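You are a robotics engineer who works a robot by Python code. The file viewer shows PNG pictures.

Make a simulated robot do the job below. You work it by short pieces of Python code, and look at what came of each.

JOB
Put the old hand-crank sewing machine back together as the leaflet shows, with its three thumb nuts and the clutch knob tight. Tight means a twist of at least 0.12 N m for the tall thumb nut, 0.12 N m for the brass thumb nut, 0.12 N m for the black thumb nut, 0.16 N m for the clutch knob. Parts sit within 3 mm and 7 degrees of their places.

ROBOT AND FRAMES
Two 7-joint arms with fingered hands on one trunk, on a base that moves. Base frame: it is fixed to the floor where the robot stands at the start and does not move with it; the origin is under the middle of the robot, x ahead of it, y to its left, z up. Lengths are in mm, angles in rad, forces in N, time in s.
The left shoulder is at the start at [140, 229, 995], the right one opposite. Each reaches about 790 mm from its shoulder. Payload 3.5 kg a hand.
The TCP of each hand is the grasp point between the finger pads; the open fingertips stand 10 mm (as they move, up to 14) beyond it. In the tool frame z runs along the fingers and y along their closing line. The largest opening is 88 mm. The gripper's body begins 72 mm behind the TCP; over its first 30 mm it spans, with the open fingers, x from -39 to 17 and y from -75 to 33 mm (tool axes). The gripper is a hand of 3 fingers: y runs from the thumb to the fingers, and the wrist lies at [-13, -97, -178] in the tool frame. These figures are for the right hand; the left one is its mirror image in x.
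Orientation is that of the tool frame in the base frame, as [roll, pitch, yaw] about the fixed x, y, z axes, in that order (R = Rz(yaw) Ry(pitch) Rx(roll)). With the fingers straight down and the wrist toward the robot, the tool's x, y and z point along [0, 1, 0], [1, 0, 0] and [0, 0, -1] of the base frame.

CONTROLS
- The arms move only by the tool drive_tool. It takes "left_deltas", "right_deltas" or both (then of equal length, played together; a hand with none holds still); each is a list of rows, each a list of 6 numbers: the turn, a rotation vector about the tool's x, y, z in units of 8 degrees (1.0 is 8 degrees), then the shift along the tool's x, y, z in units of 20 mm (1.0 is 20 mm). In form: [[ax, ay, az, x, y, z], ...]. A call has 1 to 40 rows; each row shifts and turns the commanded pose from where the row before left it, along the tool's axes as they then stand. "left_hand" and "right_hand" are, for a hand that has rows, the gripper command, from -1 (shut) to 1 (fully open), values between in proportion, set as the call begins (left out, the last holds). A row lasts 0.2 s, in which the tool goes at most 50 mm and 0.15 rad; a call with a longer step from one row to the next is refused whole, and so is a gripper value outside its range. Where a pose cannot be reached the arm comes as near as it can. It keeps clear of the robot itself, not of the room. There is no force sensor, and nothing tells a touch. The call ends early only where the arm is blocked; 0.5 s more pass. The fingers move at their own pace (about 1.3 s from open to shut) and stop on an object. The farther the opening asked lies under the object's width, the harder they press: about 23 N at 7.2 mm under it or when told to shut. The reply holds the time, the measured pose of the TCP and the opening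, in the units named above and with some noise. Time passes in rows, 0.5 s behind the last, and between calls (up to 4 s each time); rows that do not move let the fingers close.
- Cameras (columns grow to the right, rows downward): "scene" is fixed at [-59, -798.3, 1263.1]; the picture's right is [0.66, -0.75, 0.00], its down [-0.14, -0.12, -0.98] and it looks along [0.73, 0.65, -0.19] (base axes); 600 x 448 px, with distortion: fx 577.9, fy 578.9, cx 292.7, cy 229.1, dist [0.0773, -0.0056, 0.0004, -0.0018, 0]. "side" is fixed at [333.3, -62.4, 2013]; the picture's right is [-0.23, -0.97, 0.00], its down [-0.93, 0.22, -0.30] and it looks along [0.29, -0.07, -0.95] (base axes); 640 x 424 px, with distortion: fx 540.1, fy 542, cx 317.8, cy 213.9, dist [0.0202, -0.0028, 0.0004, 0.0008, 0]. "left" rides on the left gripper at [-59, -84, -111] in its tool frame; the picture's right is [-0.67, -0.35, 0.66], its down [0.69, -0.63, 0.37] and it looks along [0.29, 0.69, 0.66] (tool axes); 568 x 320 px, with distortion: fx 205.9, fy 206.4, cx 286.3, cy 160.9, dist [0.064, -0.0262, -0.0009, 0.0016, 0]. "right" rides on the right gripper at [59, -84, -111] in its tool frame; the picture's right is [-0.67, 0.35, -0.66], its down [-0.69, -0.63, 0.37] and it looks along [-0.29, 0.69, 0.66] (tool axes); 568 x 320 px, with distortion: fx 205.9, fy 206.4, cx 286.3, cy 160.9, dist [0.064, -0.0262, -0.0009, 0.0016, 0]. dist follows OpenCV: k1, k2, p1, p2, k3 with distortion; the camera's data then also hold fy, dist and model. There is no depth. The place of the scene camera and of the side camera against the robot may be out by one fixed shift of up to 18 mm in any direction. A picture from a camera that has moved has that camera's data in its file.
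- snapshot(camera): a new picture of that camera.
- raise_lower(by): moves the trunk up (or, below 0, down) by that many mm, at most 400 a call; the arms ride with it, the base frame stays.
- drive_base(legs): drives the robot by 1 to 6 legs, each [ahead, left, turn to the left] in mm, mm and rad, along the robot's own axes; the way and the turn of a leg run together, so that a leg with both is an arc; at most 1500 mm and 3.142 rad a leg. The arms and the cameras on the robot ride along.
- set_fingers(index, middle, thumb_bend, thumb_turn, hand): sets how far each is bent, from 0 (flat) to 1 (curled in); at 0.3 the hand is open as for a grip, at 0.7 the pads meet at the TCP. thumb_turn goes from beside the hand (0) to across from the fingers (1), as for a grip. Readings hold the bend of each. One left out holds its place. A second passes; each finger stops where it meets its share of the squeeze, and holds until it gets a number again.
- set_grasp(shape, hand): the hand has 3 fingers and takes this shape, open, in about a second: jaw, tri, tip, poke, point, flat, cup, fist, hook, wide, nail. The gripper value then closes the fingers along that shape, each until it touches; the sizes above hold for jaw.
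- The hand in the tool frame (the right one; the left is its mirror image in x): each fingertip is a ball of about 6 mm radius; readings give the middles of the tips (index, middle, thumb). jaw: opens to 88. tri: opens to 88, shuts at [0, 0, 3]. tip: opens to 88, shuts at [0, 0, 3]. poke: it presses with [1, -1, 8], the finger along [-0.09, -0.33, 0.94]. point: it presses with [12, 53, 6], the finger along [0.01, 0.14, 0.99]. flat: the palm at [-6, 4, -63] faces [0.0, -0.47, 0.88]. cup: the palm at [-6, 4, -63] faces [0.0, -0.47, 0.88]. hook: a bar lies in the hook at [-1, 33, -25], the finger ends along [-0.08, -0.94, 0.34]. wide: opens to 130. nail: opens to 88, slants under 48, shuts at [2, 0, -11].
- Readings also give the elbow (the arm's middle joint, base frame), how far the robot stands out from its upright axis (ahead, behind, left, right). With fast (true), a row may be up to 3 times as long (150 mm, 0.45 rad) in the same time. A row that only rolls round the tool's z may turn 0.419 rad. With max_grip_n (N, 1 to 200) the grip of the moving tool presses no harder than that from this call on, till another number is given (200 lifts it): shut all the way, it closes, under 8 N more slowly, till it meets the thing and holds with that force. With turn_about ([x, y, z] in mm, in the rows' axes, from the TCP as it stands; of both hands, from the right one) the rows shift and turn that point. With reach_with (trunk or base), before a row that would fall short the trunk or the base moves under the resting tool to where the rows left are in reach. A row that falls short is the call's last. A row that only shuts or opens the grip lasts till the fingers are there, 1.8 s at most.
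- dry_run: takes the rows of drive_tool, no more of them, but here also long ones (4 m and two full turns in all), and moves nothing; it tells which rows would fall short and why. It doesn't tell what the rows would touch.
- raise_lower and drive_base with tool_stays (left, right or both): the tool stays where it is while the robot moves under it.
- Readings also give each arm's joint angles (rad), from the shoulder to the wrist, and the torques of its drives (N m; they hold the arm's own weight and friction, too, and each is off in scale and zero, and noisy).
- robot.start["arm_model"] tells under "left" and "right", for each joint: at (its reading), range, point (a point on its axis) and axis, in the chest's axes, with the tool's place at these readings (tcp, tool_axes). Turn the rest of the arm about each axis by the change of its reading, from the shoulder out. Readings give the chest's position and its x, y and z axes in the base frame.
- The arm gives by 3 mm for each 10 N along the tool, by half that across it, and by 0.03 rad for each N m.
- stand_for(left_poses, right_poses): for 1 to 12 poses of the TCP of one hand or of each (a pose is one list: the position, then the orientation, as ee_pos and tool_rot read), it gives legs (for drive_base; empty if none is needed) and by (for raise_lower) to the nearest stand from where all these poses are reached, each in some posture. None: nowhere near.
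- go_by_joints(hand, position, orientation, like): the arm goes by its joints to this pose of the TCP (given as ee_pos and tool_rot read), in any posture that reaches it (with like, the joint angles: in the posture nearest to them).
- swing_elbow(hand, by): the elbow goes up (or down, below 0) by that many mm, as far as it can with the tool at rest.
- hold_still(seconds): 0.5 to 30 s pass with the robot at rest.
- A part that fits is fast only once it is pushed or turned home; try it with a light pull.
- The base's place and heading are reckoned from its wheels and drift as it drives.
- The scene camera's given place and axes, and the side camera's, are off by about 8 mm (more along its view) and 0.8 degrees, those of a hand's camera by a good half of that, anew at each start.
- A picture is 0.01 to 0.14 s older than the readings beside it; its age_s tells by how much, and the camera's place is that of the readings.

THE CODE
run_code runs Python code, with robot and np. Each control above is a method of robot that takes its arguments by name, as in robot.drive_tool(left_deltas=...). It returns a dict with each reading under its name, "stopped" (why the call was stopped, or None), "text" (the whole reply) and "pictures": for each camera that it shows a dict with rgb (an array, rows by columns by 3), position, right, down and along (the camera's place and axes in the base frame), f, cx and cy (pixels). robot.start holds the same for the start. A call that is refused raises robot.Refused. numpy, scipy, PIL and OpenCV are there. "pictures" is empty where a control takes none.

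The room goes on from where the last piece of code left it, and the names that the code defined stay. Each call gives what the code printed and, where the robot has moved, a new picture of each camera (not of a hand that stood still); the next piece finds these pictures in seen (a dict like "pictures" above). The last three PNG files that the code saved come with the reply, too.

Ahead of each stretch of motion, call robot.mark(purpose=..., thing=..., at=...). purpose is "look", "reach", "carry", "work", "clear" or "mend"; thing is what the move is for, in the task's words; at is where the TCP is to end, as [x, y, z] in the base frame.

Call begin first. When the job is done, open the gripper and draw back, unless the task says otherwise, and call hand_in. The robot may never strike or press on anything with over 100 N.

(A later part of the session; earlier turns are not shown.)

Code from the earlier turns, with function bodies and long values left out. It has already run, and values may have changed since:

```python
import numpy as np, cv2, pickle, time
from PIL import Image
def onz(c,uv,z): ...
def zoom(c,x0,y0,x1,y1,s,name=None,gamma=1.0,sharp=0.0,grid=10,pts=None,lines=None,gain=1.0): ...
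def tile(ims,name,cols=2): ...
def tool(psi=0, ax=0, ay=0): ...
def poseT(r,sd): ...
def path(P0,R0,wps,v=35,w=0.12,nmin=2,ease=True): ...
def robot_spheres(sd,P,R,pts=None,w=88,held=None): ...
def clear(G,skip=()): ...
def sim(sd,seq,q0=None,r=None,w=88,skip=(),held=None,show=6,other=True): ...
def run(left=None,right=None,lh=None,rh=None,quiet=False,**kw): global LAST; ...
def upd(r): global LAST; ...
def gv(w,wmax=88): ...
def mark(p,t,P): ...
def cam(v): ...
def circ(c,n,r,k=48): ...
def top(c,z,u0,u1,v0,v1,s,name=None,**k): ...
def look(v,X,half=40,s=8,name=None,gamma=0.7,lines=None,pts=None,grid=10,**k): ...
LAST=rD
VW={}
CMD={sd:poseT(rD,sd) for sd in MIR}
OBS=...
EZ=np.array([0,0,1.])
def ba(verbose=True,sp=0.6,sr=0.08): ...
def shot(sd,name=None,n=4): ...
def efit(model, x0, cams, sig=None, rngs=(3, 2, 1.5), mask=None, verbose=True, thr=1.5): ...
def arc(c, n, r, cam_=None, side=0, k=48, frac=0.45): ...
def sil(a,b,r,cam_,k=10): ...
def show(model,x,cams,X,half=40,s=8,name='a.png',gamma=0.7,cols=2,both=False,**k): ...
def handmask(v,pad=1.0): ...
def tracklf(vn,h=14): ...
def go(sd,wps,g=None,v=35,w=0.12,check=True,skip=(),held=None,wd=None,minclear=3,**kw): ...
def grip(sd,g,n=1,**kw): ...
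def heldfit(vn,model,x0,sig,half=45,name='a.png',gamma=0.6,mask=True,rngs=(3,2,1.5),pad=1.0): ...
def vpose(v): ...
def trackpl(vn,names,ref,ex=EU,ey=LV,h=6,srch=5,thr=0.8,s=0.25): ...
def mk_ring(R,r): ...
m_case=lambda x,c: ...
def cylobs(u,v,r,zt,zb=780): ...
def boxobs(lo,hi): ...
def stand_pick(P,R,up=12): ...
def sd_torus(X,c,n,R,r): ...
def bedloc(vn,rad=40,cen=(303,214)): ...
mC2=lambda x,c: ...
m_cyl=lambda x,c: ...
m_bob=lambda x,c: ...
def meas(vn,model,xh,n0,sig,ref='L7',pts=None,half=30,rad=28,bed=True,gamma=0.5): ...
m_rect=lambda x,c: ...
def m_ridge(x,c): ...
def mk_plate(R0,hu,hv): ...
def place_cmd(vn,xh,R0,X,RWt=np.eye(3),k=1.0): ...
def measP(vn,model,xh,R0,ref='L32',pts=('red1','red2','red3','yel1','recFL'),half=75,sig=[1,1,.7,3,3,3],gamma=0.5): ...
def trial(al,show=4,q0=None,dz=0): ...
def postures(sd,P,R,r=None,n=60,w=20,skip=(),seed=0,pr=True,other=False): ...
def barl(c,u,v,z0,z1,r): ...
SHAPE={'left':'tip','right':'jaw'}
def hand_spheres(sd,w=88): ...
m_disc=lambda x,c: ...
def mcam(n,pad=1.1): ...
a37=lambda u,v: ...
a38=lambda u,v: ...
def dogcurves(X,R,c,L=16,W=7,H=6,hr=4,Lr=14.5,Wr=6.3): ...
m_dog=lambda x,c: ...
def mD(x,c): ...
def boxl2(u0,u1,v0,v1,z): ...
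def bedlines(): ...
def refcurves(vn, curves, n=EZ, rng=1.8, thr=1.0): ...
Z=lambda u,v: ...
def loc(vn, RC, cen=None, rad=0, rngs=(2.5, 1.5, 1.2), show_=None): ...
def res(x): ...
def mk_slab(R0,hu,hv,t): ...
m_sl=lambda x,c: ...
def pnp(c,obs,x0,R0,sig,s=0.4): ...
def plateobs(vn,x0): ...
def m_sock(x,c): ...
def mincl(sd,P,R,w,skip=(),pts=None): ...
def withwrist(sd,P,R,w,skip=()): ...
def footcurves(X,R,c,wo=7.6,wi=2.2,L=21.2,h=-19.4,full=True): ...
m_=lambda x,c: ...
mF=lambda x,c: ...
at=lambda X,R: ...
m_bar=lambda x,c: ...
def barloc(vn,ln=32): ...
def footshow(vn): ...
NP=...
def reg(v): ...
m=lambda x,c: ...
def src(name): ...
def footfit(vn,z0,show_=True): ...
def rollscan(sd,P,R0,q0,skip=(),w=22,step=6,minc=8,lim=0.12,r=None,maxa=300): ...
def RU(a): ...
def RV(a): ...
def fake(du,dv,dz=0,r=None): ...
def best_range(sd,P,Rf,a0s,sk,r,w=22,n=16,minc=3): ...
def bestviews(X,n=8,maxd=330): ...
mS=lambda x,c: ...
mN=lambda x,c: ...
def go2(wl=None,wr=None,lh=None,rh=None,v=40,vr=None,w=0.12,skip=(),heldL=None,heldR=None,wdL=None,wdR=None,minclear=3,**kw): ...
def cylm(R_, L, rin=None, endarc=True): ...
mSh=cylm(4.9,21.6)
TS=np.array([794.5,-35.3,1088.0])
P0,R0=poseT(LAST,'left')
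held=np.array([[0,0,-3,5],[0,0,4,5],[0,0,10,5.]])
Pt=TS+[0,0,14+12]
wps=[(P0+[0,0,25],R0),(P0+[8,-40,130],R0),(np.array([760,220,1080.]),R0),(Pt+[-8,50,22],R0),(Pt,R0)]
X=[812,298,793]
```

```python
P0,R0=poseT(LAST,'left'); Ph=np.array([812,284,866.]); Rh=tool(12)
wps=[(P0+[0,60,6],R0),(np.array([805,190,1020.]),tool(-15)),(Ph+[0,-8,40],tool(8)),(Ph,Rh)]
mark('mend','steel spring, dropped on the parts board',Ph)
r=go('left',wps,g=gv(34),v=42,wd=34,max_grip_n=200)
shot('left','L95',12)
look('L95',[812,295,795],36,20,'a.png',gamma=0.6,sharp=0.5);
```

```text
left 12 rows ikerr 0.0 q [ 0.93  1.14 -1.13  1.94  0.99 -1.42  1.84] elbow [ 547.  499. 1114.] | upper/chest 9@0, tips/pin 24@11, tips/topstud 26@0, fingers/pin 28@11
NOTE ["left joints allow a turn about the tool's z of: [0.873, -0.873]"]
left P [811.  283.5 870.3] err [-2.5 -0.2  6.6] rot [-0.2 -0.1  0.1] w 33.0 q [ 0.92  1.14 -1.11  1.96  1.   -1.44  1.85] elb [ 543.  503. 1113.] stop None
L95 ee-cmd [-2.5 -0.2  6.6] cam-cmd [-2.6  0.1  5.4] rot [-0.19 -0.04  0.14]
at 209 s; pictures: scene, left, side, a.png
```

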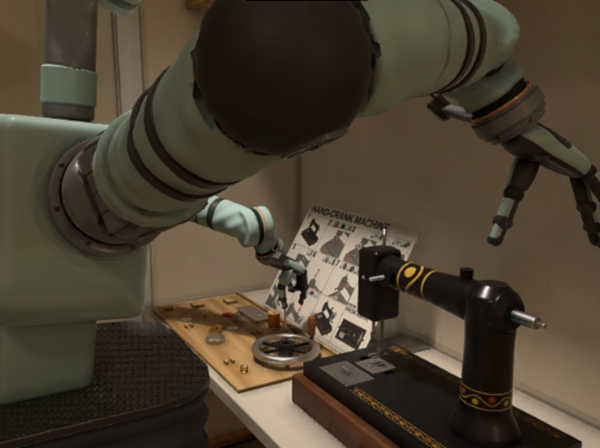

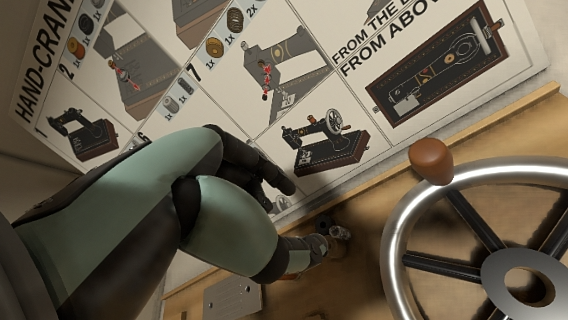

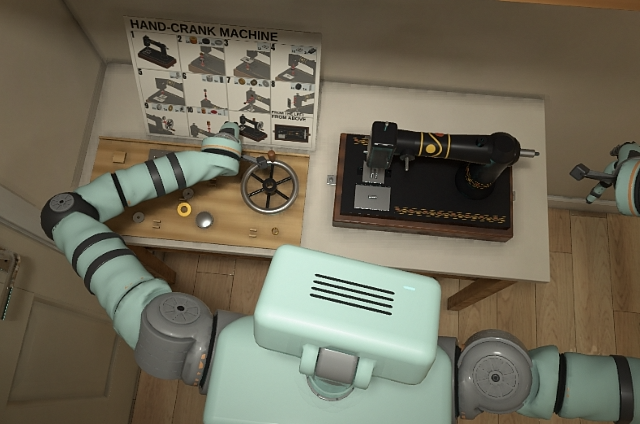

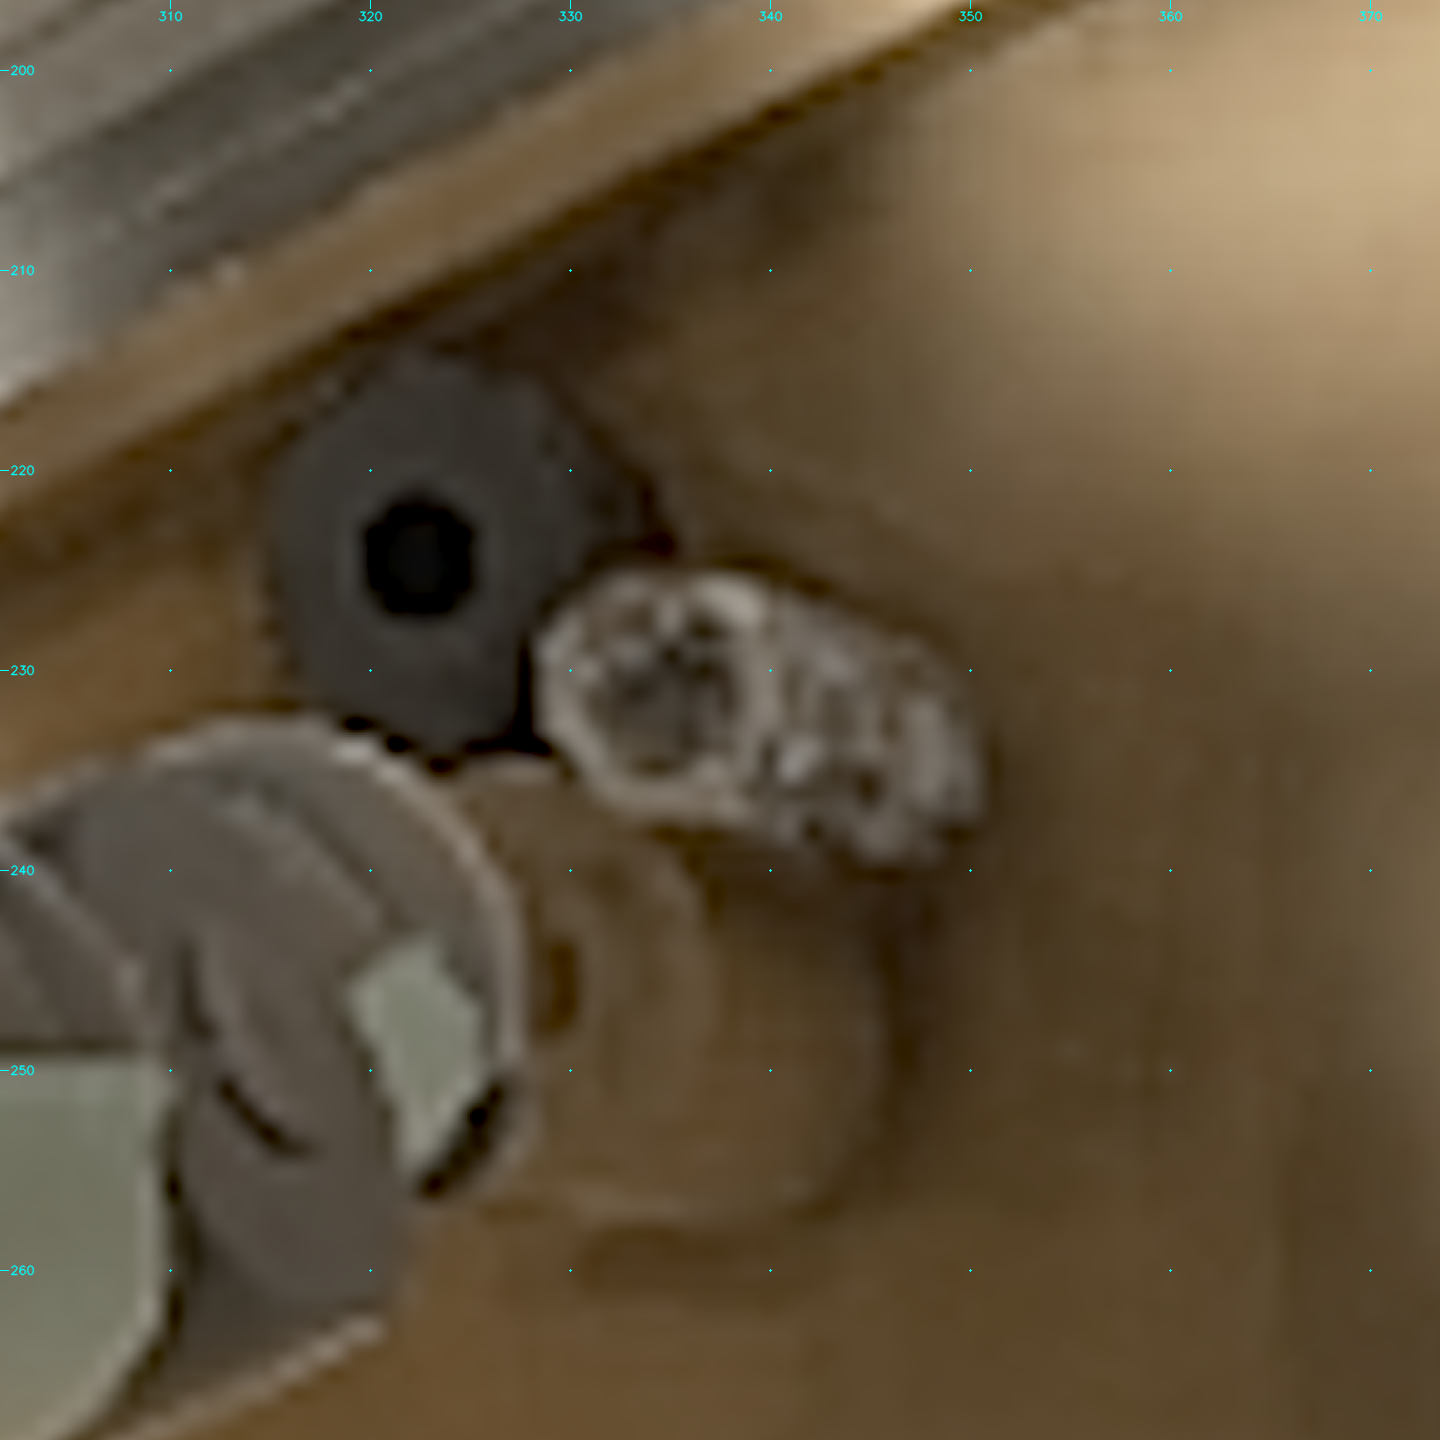

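```python
for v in ('L95','L91','L92'): tracklf(v)
ba(False); print([VW[v]['dP'] for v in ('L95','L91','L92')])
c=cam('L95'); c['mask']=None
xs=efit(mS,[812,294,810,4.9,788.5],[c],[3,3,0.2,0.1,0.3],rngs=(4,2,1.5))
mK=lambda x,c:[circ(x[:3],EZ,x[4],24),arc(x[:3],EZ,x[3],c,-1,frac=0.7)]
xk=efit(mK,[825,307,795.5,8.5,2.6],[c],[3,3,0.3,1,1],rngs=(4,2,1.5))
mT=lambda x,c:[arc(x[:3],EZ,x[3],c,1,frac=0.4),arc([x[0],x[1],788.3],EZ,x[3],c,1,frac=0.4)]+sil([x[0],x[1],788],x[:3],x[3],c)
cs=[cam(k) for k in ('L91','L92','L6')]
mP=lambda x,c:sil([x[0],x[1],803],[x[2],x[3],x[5]],x[4],c,16)+[circ([x[2],x[3],x[5]],EZ,x[4]-0.5,16)]
xt=efit(mT,[803,305,801,9],cs+[c],[3,3,3,2],rngs=(4,2,1.5))
xp=efit(mP,[803,305,803,305,2.5,845],cs+[cam('L3')],[3,3,3,3,1,4],rngs=(4,2,1.5))
mA=lambda x,c: mS(xs,c)+mK(xk,c)+mT(xt,c)+mP(xp,c)
show(mA,None,[c,cs[0],cs[2],cam('L3')],[810,302,810],40,10,'a.png',gamma=0.6)
```

```text
L95 leaflet patches 45
L91 leaflet patches 52
L92 leaflet patches 41
[array([-0.51,  0.52,  0.33]), array([-0.24,  0.91,  0.19]), array([0.25, 0.22, 0.6 ])]
fit [810.29 292.12 809.95   4.87 788.58] +- [0.19 0.21 0.2  0.08 0.29] n 93 med px 0.27
fit [824.48 307.45 795.51   9.42   3.23] +- [0.26 0.28 0.3  0.27 0.19] n 49 med px 0.14
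fit [802.74 304.95 803.86   9.11] +- [0.17 0.14 0.17 0.11] n 266 med px 0.13
fit [802.69 304.92 802.53 304.93   2.52 849.3 ] +- [1.03 0.73 1.17 0.89 0.09 0.53] n 148 med px 0.14
at 209 s; pictures: a.png
```

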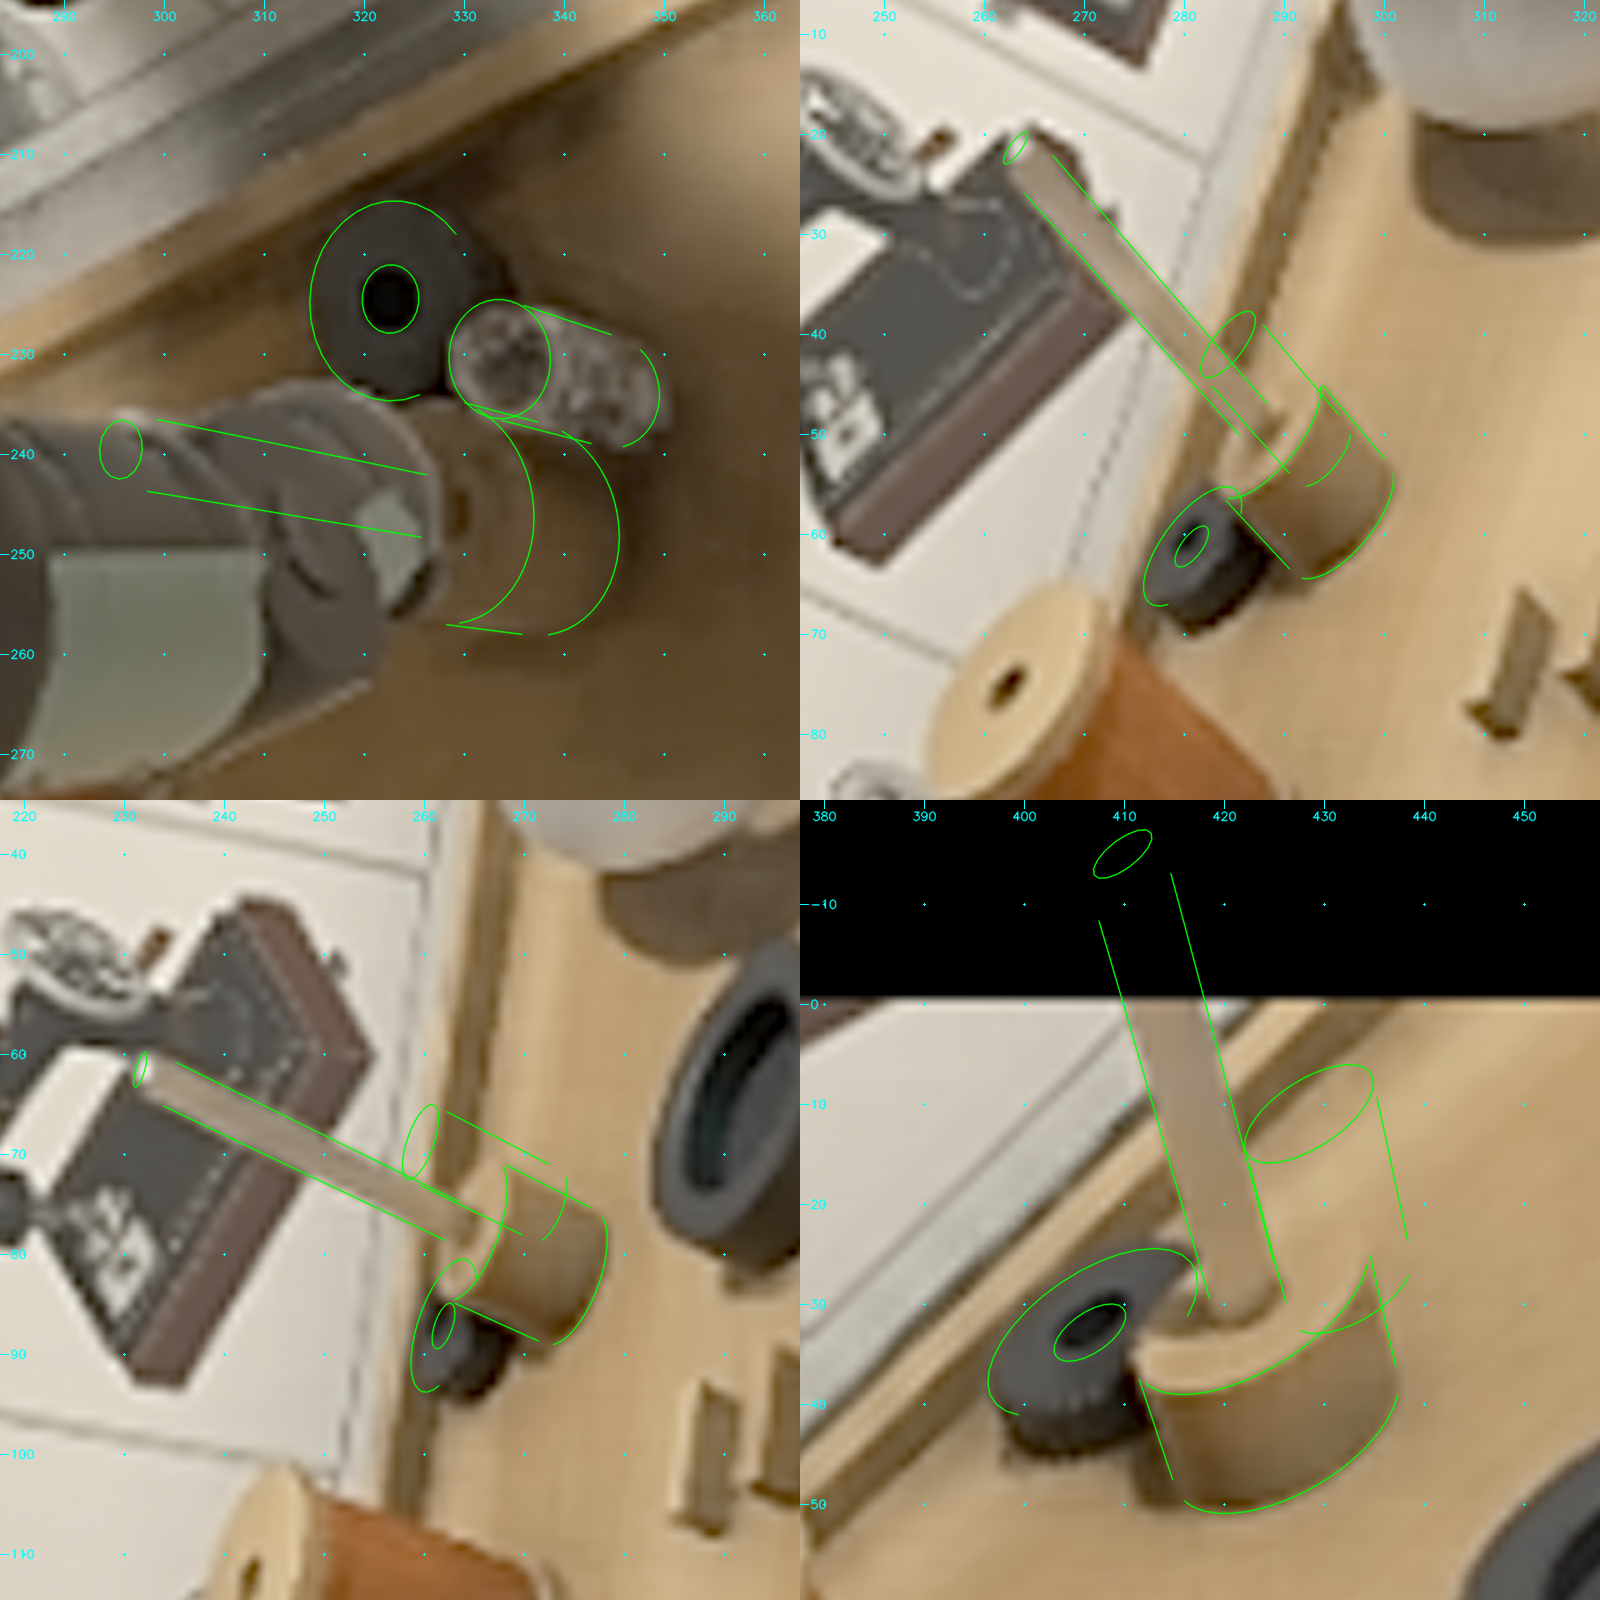

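```python
SPR=np.array([810.2,291.9,810.0]); PINB=np.array([802.6,304.9,849.3]); BKN=np.array([824.5,307.5,795.5])
OBS['pin']=cylobs(802.6,304.9,2.6,849.5); OBS['stand']=cylobs(802.7,305,9.1,804); OBS['blnut']=cylobs(824.5,307.5,9.5,795.7); OBS['peg']=cylobs(692.7,504.5,3,800)
OBS['lip']=boxobs([835,120,780],[842,640,795])
SHAPE['left']='jaw'
for psi in (-10,0,5,10,15,20):
    R=tool(psi); P=SPR-[0,0,5]-R@[1.9,1.0,3]
    o=[]
    for w in (8,14,22,40):
        cl=clear(robot_spheres('left',P,R,None,w)); k=min(cl,key=cl.get); o.append((w,k,round(cl[k],1)))
    print(psi,o)
SHAPE['left']='tip'
print(top(cam('L95'),793,790,850,250,330,10,'a.png').shape)
```

```text
-10 [(8, ('tips', 'stand'), -2.1), (14, ('tips', 'stand'), -1.6), (22, ('tips', 'stand'), -0.1), (40, ('tips', 'lip'), 4.0)]
0 [(8, ('tips', 'stand'), -0.4), (14, ('tips', 'stand'), 0.4), (22, ('tips', 'stand'), 2.3), (40, ('tips', 'lip'), 4.0)]
5 [(8, ('tips', 'stand'), 0.4), (14, ('tips', 'stand'), 1.5), (22, ('tips', 'blnut'), 3.3), (40, ('tips', 'blnut'), 3.5)]
10 [(8, ('tips', 'stand'), 0.4), (14, ('tips', 'stand'), 2.4), (22, ('tips', 'blnut'), 3.3), (40, ('tips', 'blnut'), 3.3)]
15 [(8, ('tips', 'stand'), -0.5), (14, ('tips', 'stand'), 2.1), (22, ('tips', 'blnut'), 3.3), (40, ('tips', 'blnut'), 3.3)]
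20 [(8, ('tips', 'stand'), -1.4), (14, ('tips', 'stand'), 1.1), (22, ('tips', 'blnut'), 3.3), (40, ('tips', 'blnut'), 3.3)]
(600, 800, 3)
at 209 s; pictures: a.png
```

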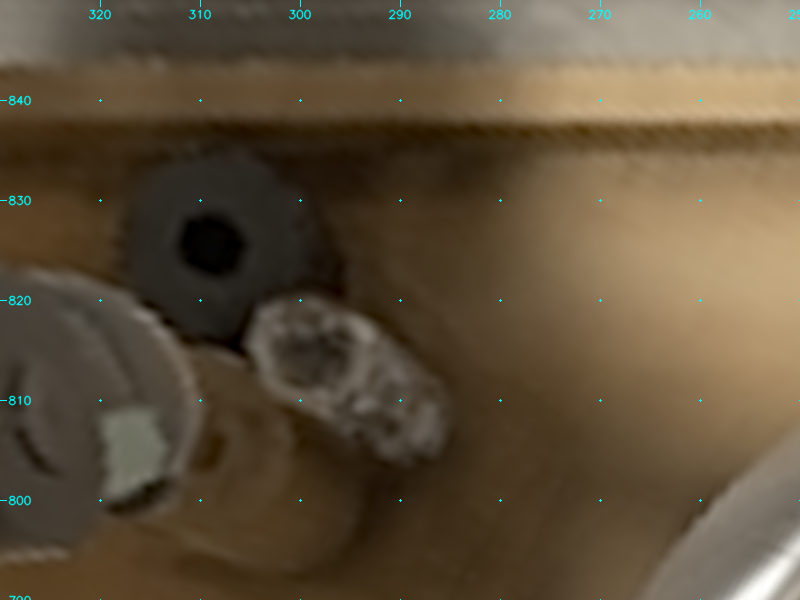

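```python
JC=np.array([1.9,1.0,3.0])
R=tool(7); Pg=SPR-[0,0,4.7]-R@JC
mark('mend','steel spring: grip it anew with three fingers',Pg)
upd(robot.set_grasp(shape='jaw',hand='left')); SHAPE['left']='jaw'
b=np.array([-2.8,0.4,3.0])
P0,R0=CMD['left']
s_=[(P0+[0,0.5,-2],R0),(P0+[0,1,-6],R0),(P0+[0,2,-12],tool(11))]
s_+=path(*s_[-1],[(Pg-b+[0,0,22],R),(Pg-b+[0,0,2],R)],v=9)
print(len(s_)); sim('left',[(P+b,R_) for P,R_ in s_],w=24,show=6)
r=run(left=s_,lh=gv(24))
shot('left','L96',10); tracklf('L96'); ba(False); print(VW['L96']['dP'])
c=cam('L96'); c['mask']=handmask('L96',0.8)
xs=efit(mS,[*SPR,4.9,788.5],[c],[3,3,0.2,0.1,0.3],rngs=(3,2,1.5))
show(mS,xs,[c],SPR-[0,0,6],30,14,'a.png',both=True,gamma=0.55); P,R=vpose('L96'); print(LAST['left_fingertips'],R.T@(xs[:3]-P))
```

```text
9
left 9 rows ikerr 0.2 q [ 0.83  1.08 -1.16  1.83  0.82 -1.22  1.71] elbow [ 537.  496. 1087.] | tips/stand 5@8, tips/blnut 6@8, tips/lip 8@8, fingers/stand 9@8, fingers/blnut 10@8, tips/pin 11@6
NOTE ["left joints allow a turn about the tool's z of: [0.698, -2.269]"]
left P [810.1 290.4 811.9] err [-2.1  0.9  4.6] rot [-0.1 -0.   0.2] w 25.3 q [ 0.82  1.09 -1.15  1.84  0.81 -1.23  1.71] elb [ 536.  500. 1087.] stop None
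L96 ee-cmd [-2.1  0.9  4.6] cam-cmd [-1.8  1.9  1.8] rot [-0.12 -0.16  0.12]
L96 leaflet patches 19
[-0.31  0.46 -0.15]
fit [809.75 291.87 810.04   4.95 788.43] +- [0.18 0.17 0.19 0.07 0.27] n 88 med px 0.28
[[-5.5, 17.2, 2.8], [8.2, 17.1, 2.3], [-0.1, -18.7, 1.8]] [ 0.57 -0.14  0.29]
at 213 s; pictures: scene, left, side, a.png
```

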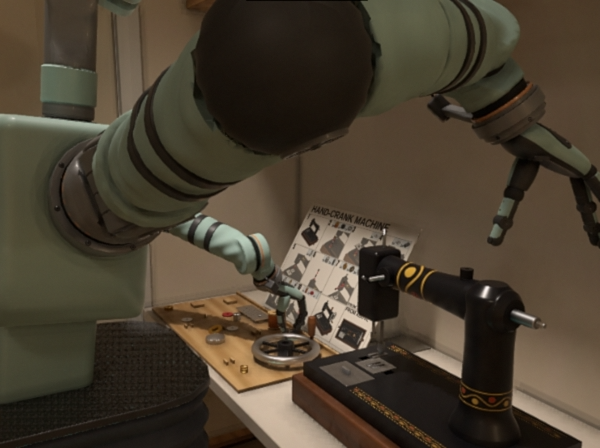

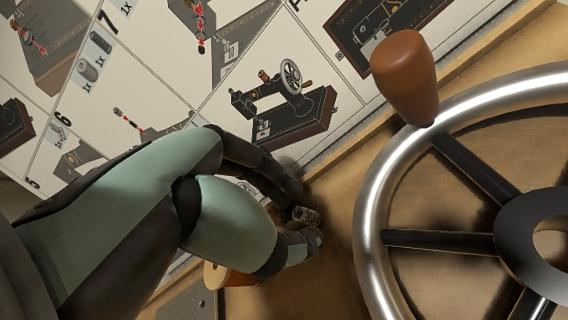

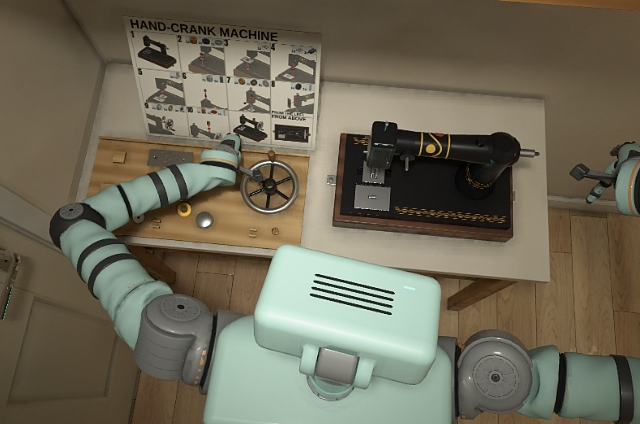

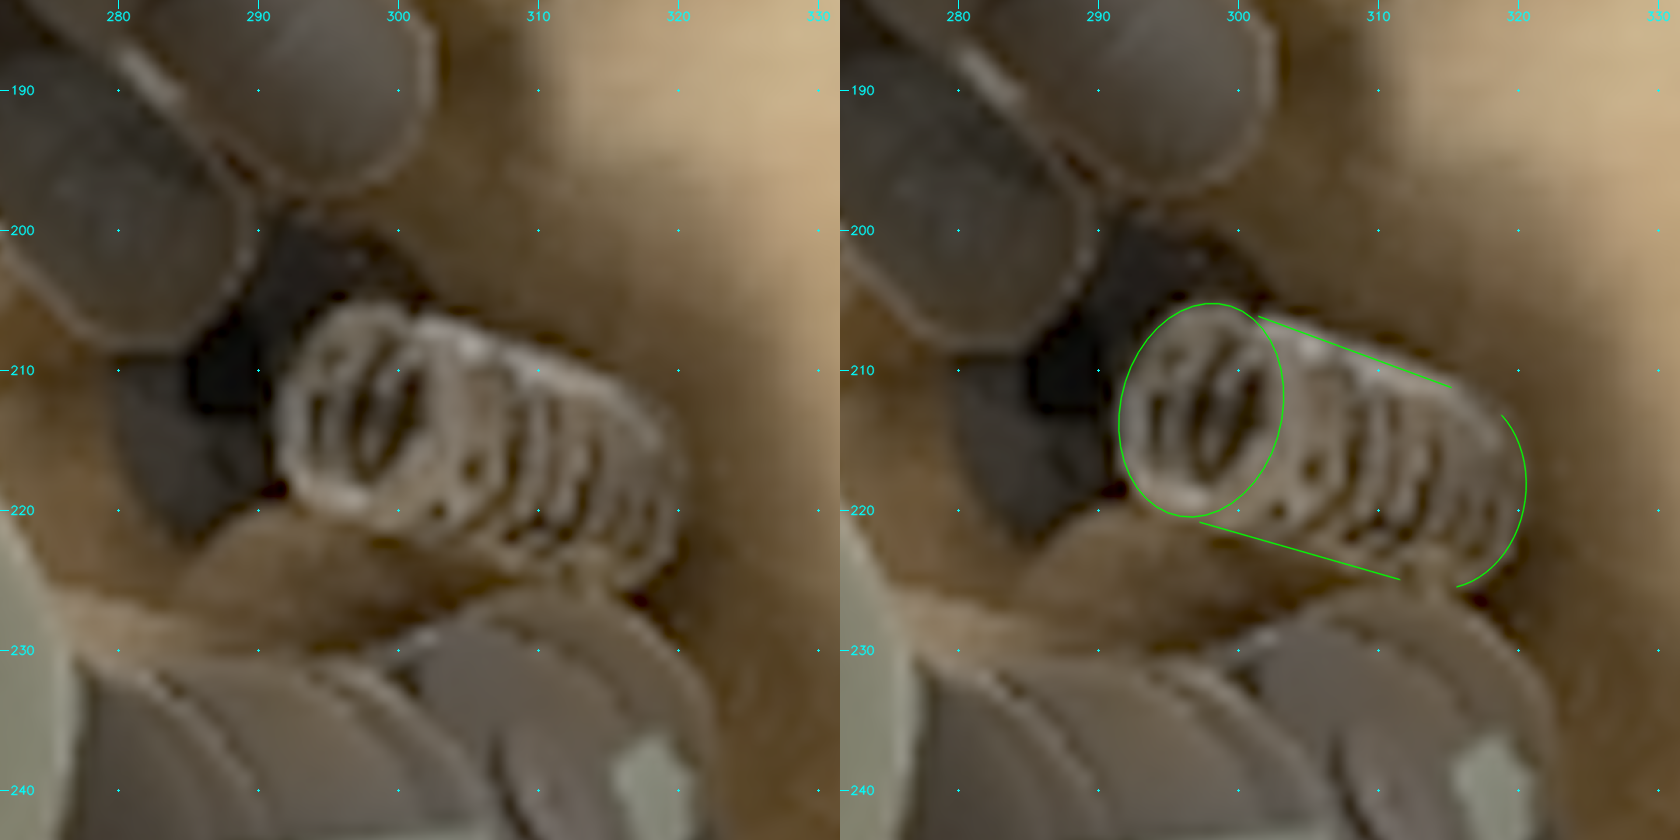

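```python
P,R=CMD['left']; d=R@np.array([-1.2,-1.0,2.7])
r=run(left=[(P+d,R)]*2,lh=-1,max_grip_n=5,quiet=True)
r=grip('left',-1,1)
shot('left','L97',10)
xh=heldfit('L97',mSh,[1.8,0.9,-2.4,0,0],[1,1,0.5,5,5],half=30,pad=0.7)
```

```text
NOTE ["left joints allow a turn about the tool's z of: [0.698, -2.269]"]
NOTE ["left joints allow a turn about the tool's z of: [0.698, -2.269]"]
left P [808.8 290.2 806.8] err [-2.6  2.   2.2] rot [-0.1 -0.1  0.2] w 4.9 q [ 0.82  1.08 -1.15  1.84  0.8  -1.23  1.72] elb [ 534.  499. 1083.] stop None
tips [[-5.3, 8.3, 2.7], [9.2, 6.4, 2.9], [-0.6, -7.4, 2.2]] [0.69, 0.69, 0.67, 1.0]
L97 ee-cmd [-2.6  2.   2.2] cam-cmd [-2.4  0.9  2.5] rot [-0.08 -0.12  0.12]
fit [ 1.44  1.45 -2.43  0.04  4.64] +- [0.29 0.4  0.46 1.25 1.25] n 49 med px 0.28
at 214 s; pictures: scene, left, side, a.png
```

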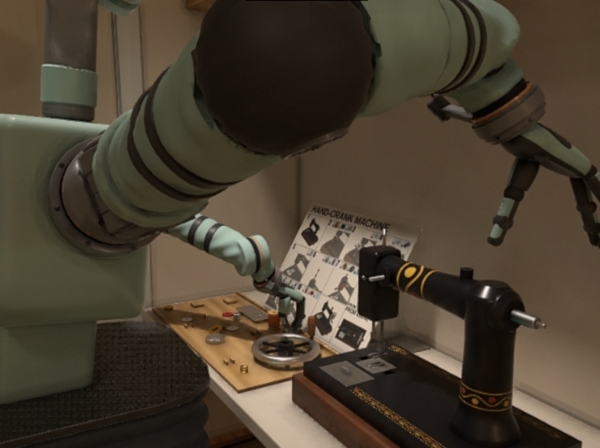

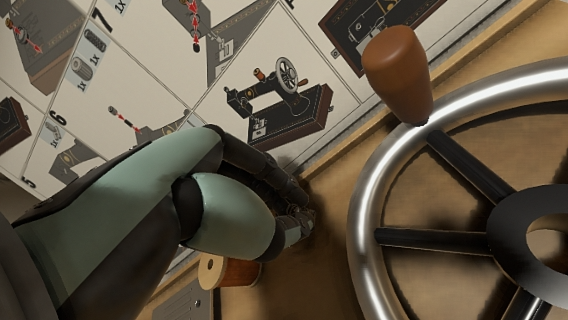

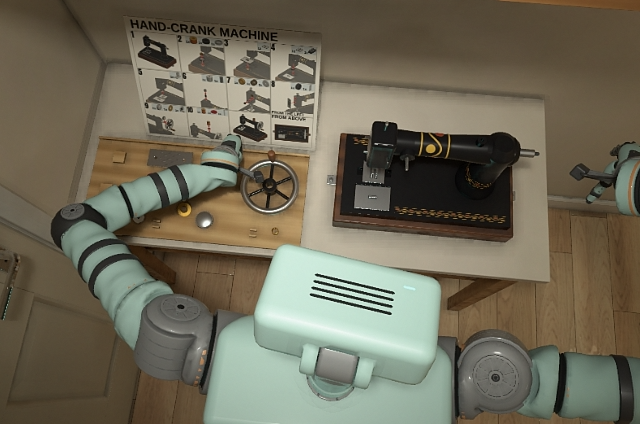

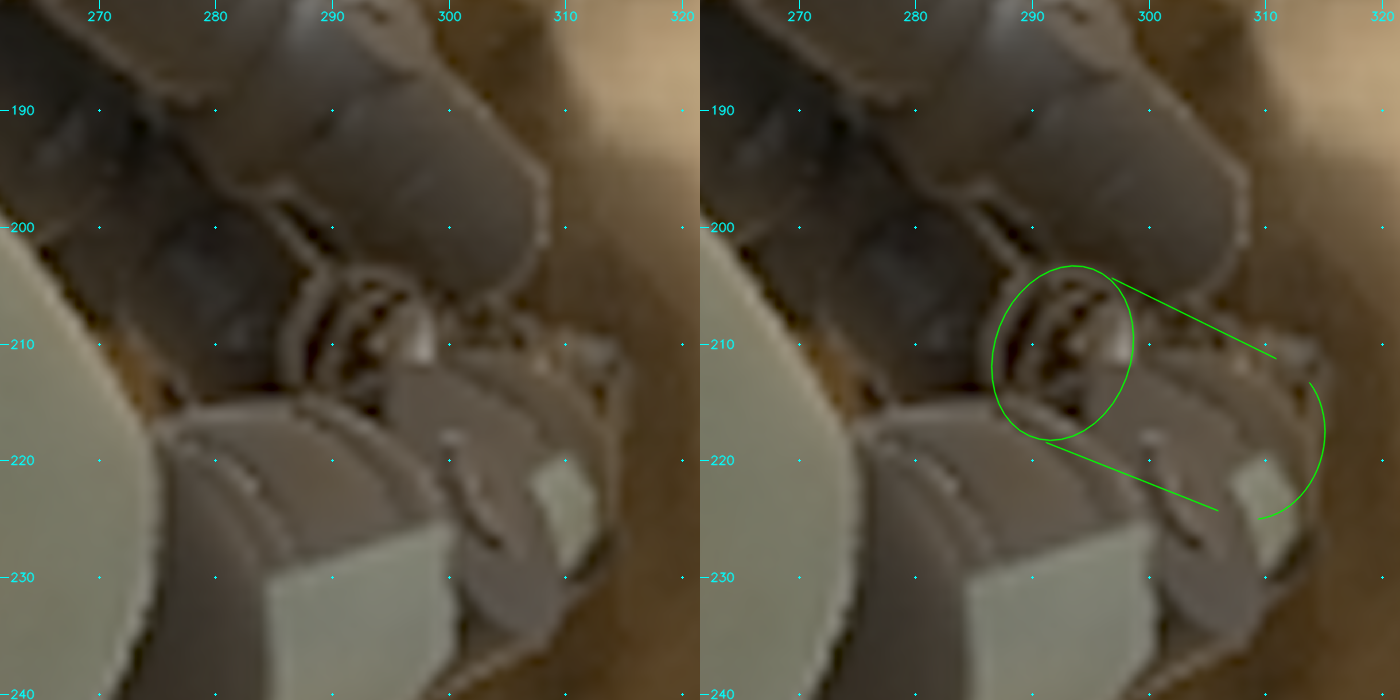

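```python
mark('carry','steel spring',TS+[0,0,32])
P,R=CMD['left']
r=run(left=[(P+[0,-0.5,6],R),(P+[0.5,-2,15],R),(P+[1,-5,26],R),(P+[1,-9,36],R)])
print(r['left_fingertips']); shot('left','L98',12); shot('scene','C12',10)
xh=heldfit('L98',mSh,[1.8,0.9,-2.4,0,0],[1,1,0.5,8,8],half=30,pad=0.7)
look('C12',poseT(LAST,'left')[0]-[0,0,8],16,20,'b.png',gamma=0.6,sharp=0.6);
```

```text
NOTE ["left joints allow a turn about the tool's z of: [0.698, -1.047]"]
left P [808.4 280.8 843.3] err [-4.   1.6  2.7] rot [-0.1 -0.1  0.2] w 4.7 q [ 0.87  1.11 -1.12  1.92  0.9  -1.32  1.74] elb [ 541.  499. 1099.] stop None
[[-5.3, 8.3, 2.7], [10.5, 6.4, 3.0], [-0.6, -7.4, 2.2]]
L98 ee-cmd [-4.   1.6  2.7] cam-cmd [-2.   0.2  0.6] rot [-0.13 -0.05  0.13]
fit [ 1.37  0.94 -2.37 -1.18  0.69] +- [0.3  0.44 0.46 1.47 0.92] n 48 med px 0.20
at 215 s; pictures: scene, left, side, a.png, b.png
```

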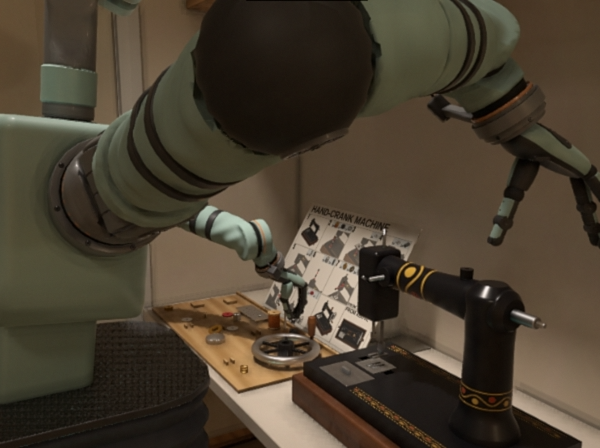

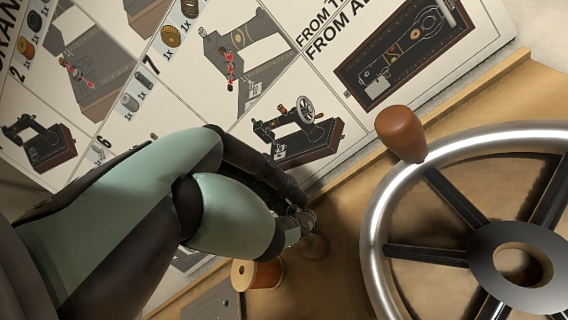

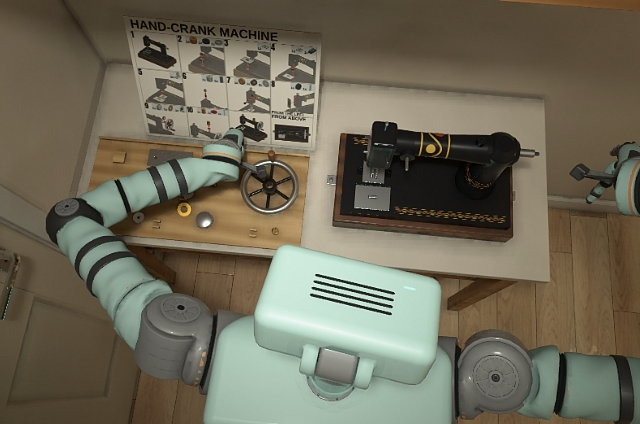

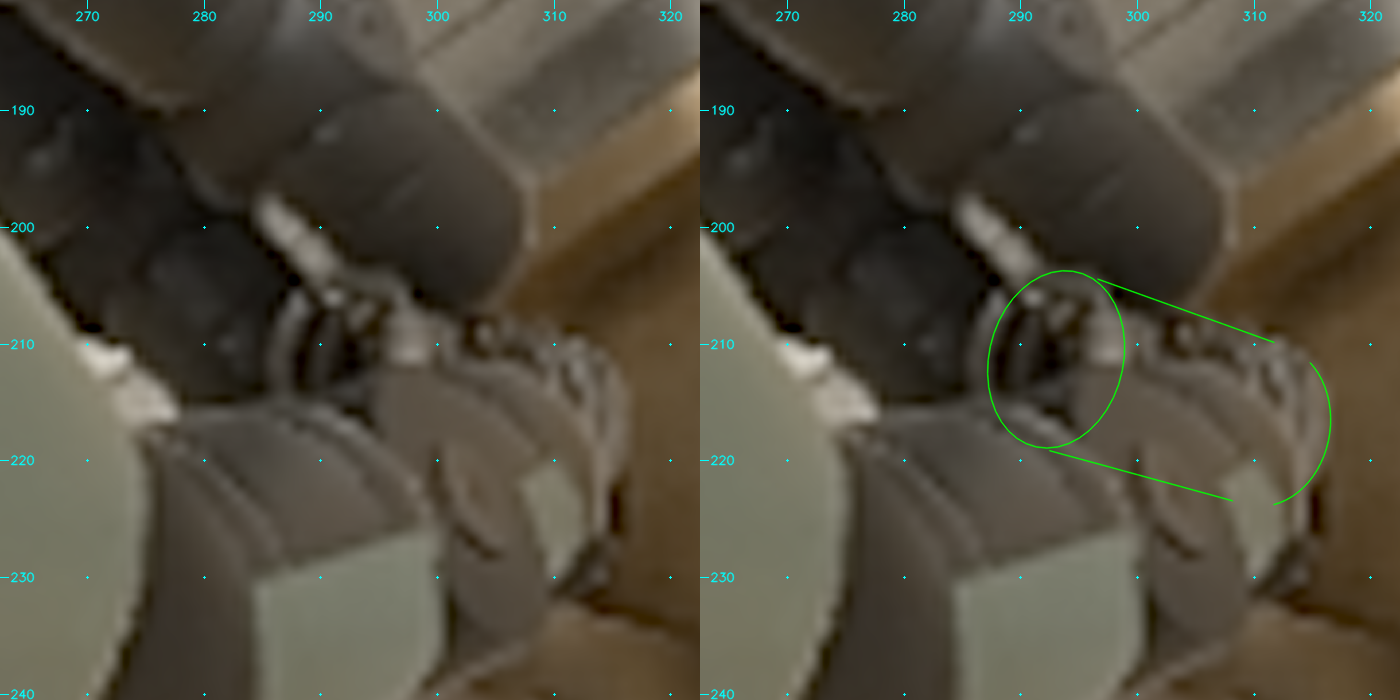

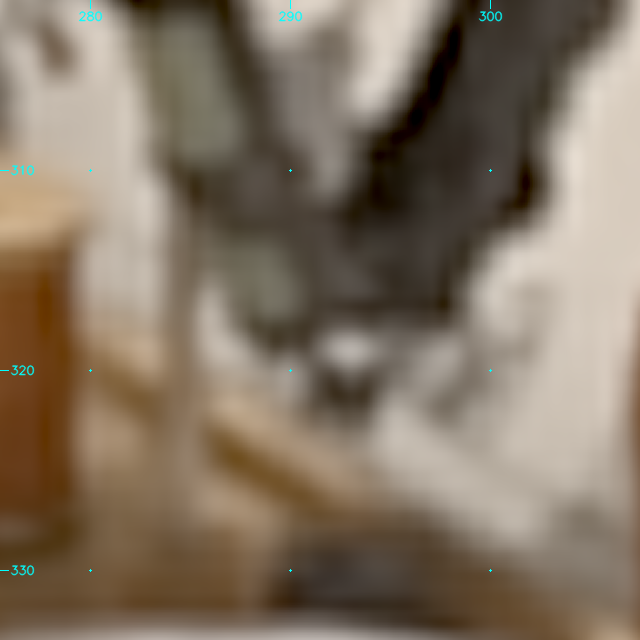

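```python
P0,R0=poseT(LAST,'left'); Rt=tool(5)
held=np.array([[1.5,1,2,5],[1.5,1,9,5],[1.5,1,15,5.]])
Pt=TS+[0,0,8]-Rt@[1.6,1.3,19.3]
wps=[(P0+[0,-20,70],R0),(np.array([802,150,1075.]),Rt),(Pt+[2,45,18],Rt),(Pt,Rt)]
mark('carry','steel spring',Pt)
r=go('left',wps,v=38,held=held,wd=6)
print(r['left_fingertips']); shot('left','L99',12); shot('scene','C13',12)
xh=heldfit('L99',mSh,[1.6,1.0,-2.4,0,0],[1,1,0.5,8,8],half=36,pad=0.7)
look('C13',TS+[0,0,8],20,20,'b.png',gamma=0.6,sharp=0.6);
```

```text
left 14 rows ikerr 0.0 q [ 1.81  0.44 -1.19  1.59  1.81 -2.09  2.29] elbow [ 664.  251. 1260.] | held/topstud 6@13, upper/chest 9@12, tips/pin 18@0, tips/topstud 19@13
NOTE ["left joints allow a turn about the tool's z of: [2.618, -0.873]"]
left P [ 793.3  -38.3 1115.1] err [-1.6 -1.   2.1] rot [-0.1 -0.2  0.1] w 3.6 q [ 1.83  0.45 -1.22  1.61  1.82 -2.07  2.3 ] elb [ 663.  255. 1268.] stop None
[[-5.3, 6.6, 2.8], [9.8, 5.4, 3.0], [0.3, -9.2, 1.5]]
L99 ee-cmd [-1.6 -1.   2.1] cam-cmd [-2.4 -0.5  1.2] rot [-0.06 -0.17  0.17]
fit [ 1.67  1.34 -2.49  5.89 -1.31] +- [0.32 0.42 0.46 1.41 1.02] n 50 med px 0.28
at 219 s; pictures: scene, left, side, a.png, b.png
```

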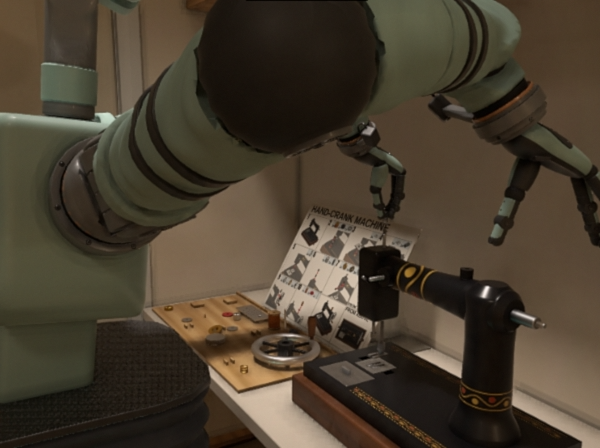

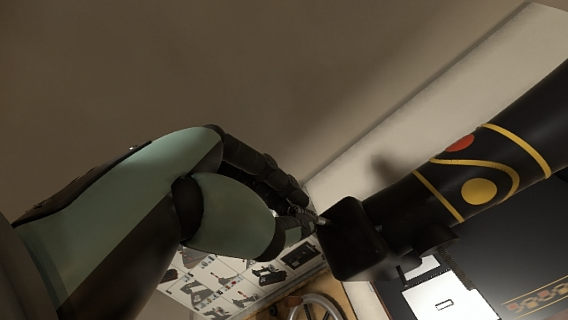

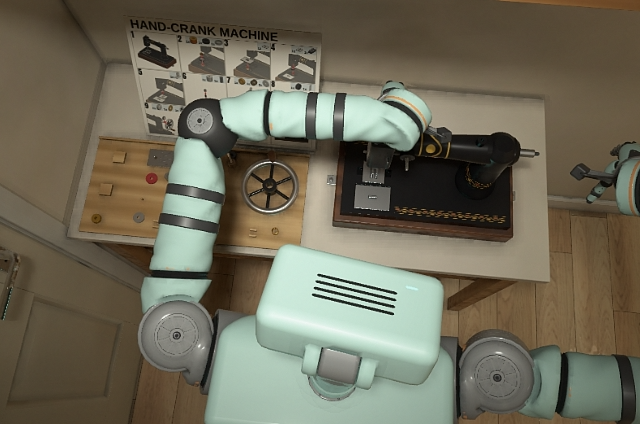

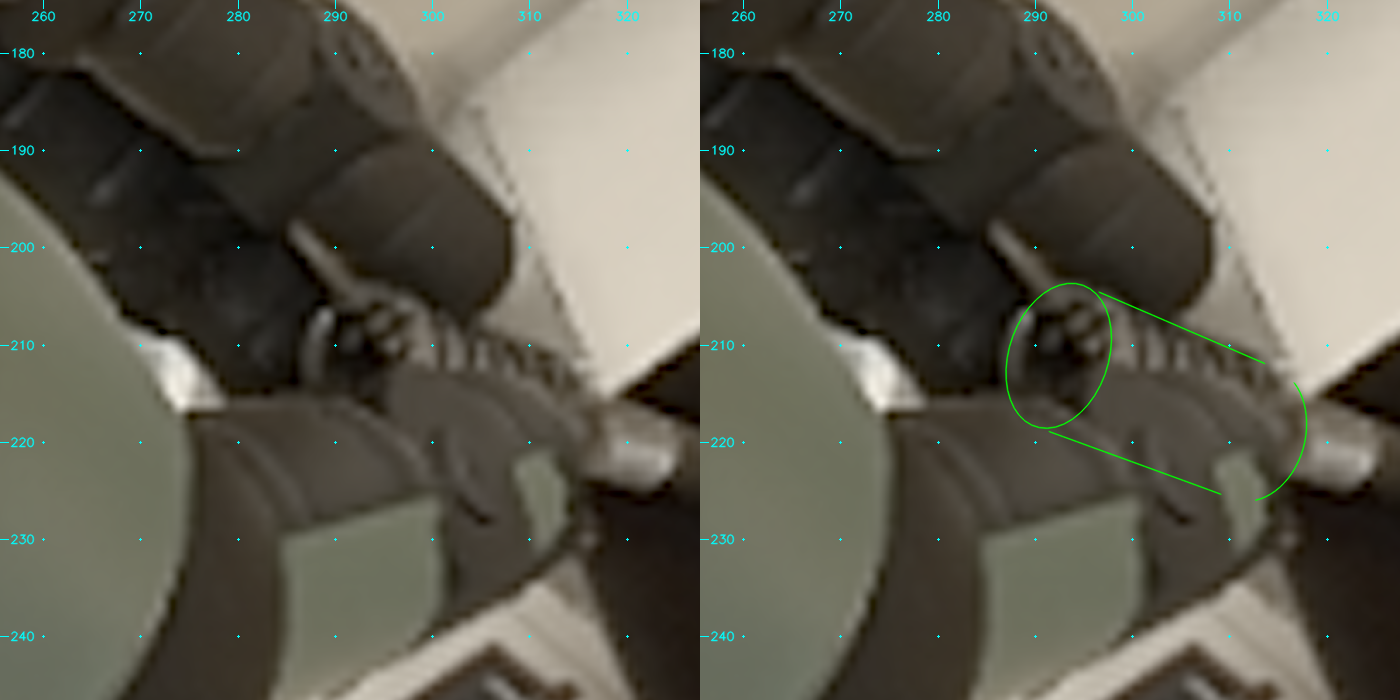

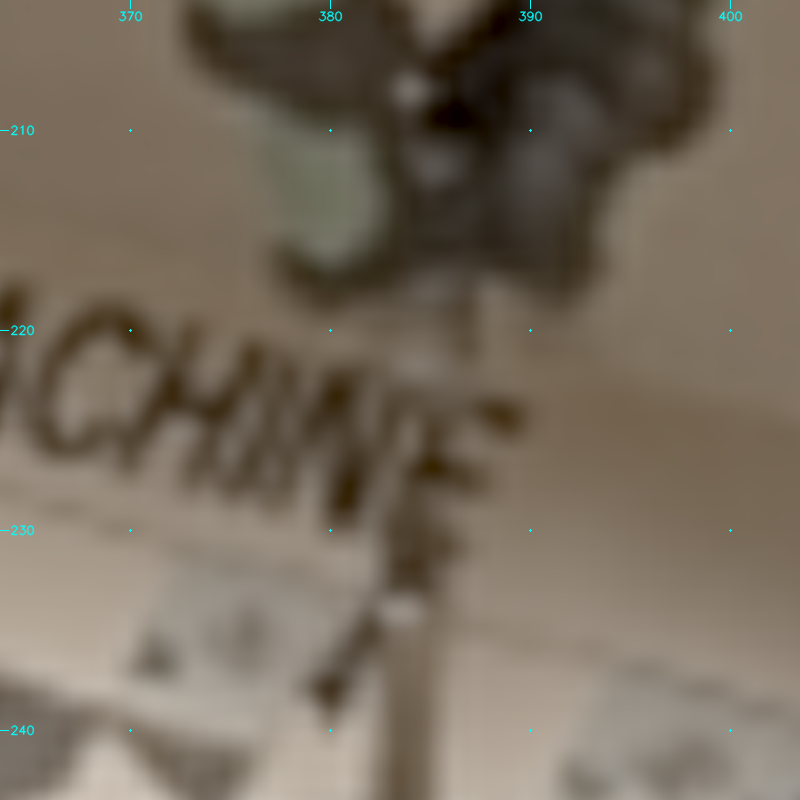

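```python
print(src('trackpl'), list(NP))
for v in ('L94','L99'): trackpl(v,list(NP)+['red1','yel1','red2','red3'],'L72',h=5,thr=0.8)
tracklf('L99'); ba(False); print([VW[v]['dP'] for v in ('L94','L99')])
mST=lambda x,c:sil([x[0],x[1],x[2]-9],[x[0],x[1],x[2]-1],x[3],c,8)+[arc([x[0],x[1],x[2]-0.5],EZ,x[3]-0.4,c,-1,frac=0.4,k=24)]+sil([x[0],x[1],x[2]-31],[x[0],x[1],x[2]-11],x[4],c,10)
cs=[cam('L94'),cam('L99')]; cs[1]['mask']=np.zeros((320,568),np.uint8); cs[1]['mask'][:,:318]=1
xt=efit(mST,[*TS,3,3],cs,[2,2,2,.3,.5],rngs=(3,2,1.5))
show(mST,xt,cs,TS-[0,0,8],22,16,'a.png',both=True,gamma=0.5)
d=VW['C13']['f32'].mean(2)-VW['C10']['f32'].mean(2)
cc=dict(cam('C13')); cc['f32']=np.repeat((128+d*3)[:,:,None],3,2)
Image.fromarray(np.hstack([look(cc,TS+[0,0,8],16,24,gamma=1,pts={'t':xt[:3]}),look('C10',TS+[0,0,8],16,24,gamma=.6,pts={'t':xt[:3]})])).save('b.png')
```

```text
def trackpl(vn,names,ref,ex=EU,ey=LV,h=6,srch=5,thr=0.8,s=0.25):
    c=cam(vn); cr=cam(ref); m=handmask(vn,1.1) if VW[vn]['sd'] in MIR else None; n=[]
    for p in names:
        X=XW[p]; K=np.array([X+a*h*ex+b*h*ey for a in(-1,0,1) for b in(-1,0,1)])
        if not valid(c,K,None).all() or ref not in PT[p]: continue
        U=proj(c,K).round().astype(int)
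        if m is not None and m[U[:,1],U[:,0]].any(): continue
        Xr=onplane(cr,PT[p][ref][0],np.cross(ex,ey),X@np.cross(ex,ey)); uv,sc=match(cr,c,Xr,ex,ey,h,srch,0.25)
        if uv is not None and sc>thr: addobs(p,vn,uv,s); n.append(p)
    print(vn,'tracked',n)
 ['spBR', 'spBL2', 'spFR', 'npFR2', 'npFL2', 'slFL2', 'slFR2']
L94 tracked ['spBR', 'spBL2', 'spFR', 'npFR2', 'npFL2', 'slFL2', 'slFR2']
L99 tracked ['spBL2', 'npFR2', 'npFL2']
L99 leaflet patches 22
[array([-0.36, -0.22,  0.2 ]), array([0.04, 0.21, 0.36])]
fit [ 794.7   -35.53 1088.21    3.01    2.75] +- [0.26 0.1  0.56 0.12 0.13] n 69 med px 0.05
at 219 s; pictures: a.png, b.png
```

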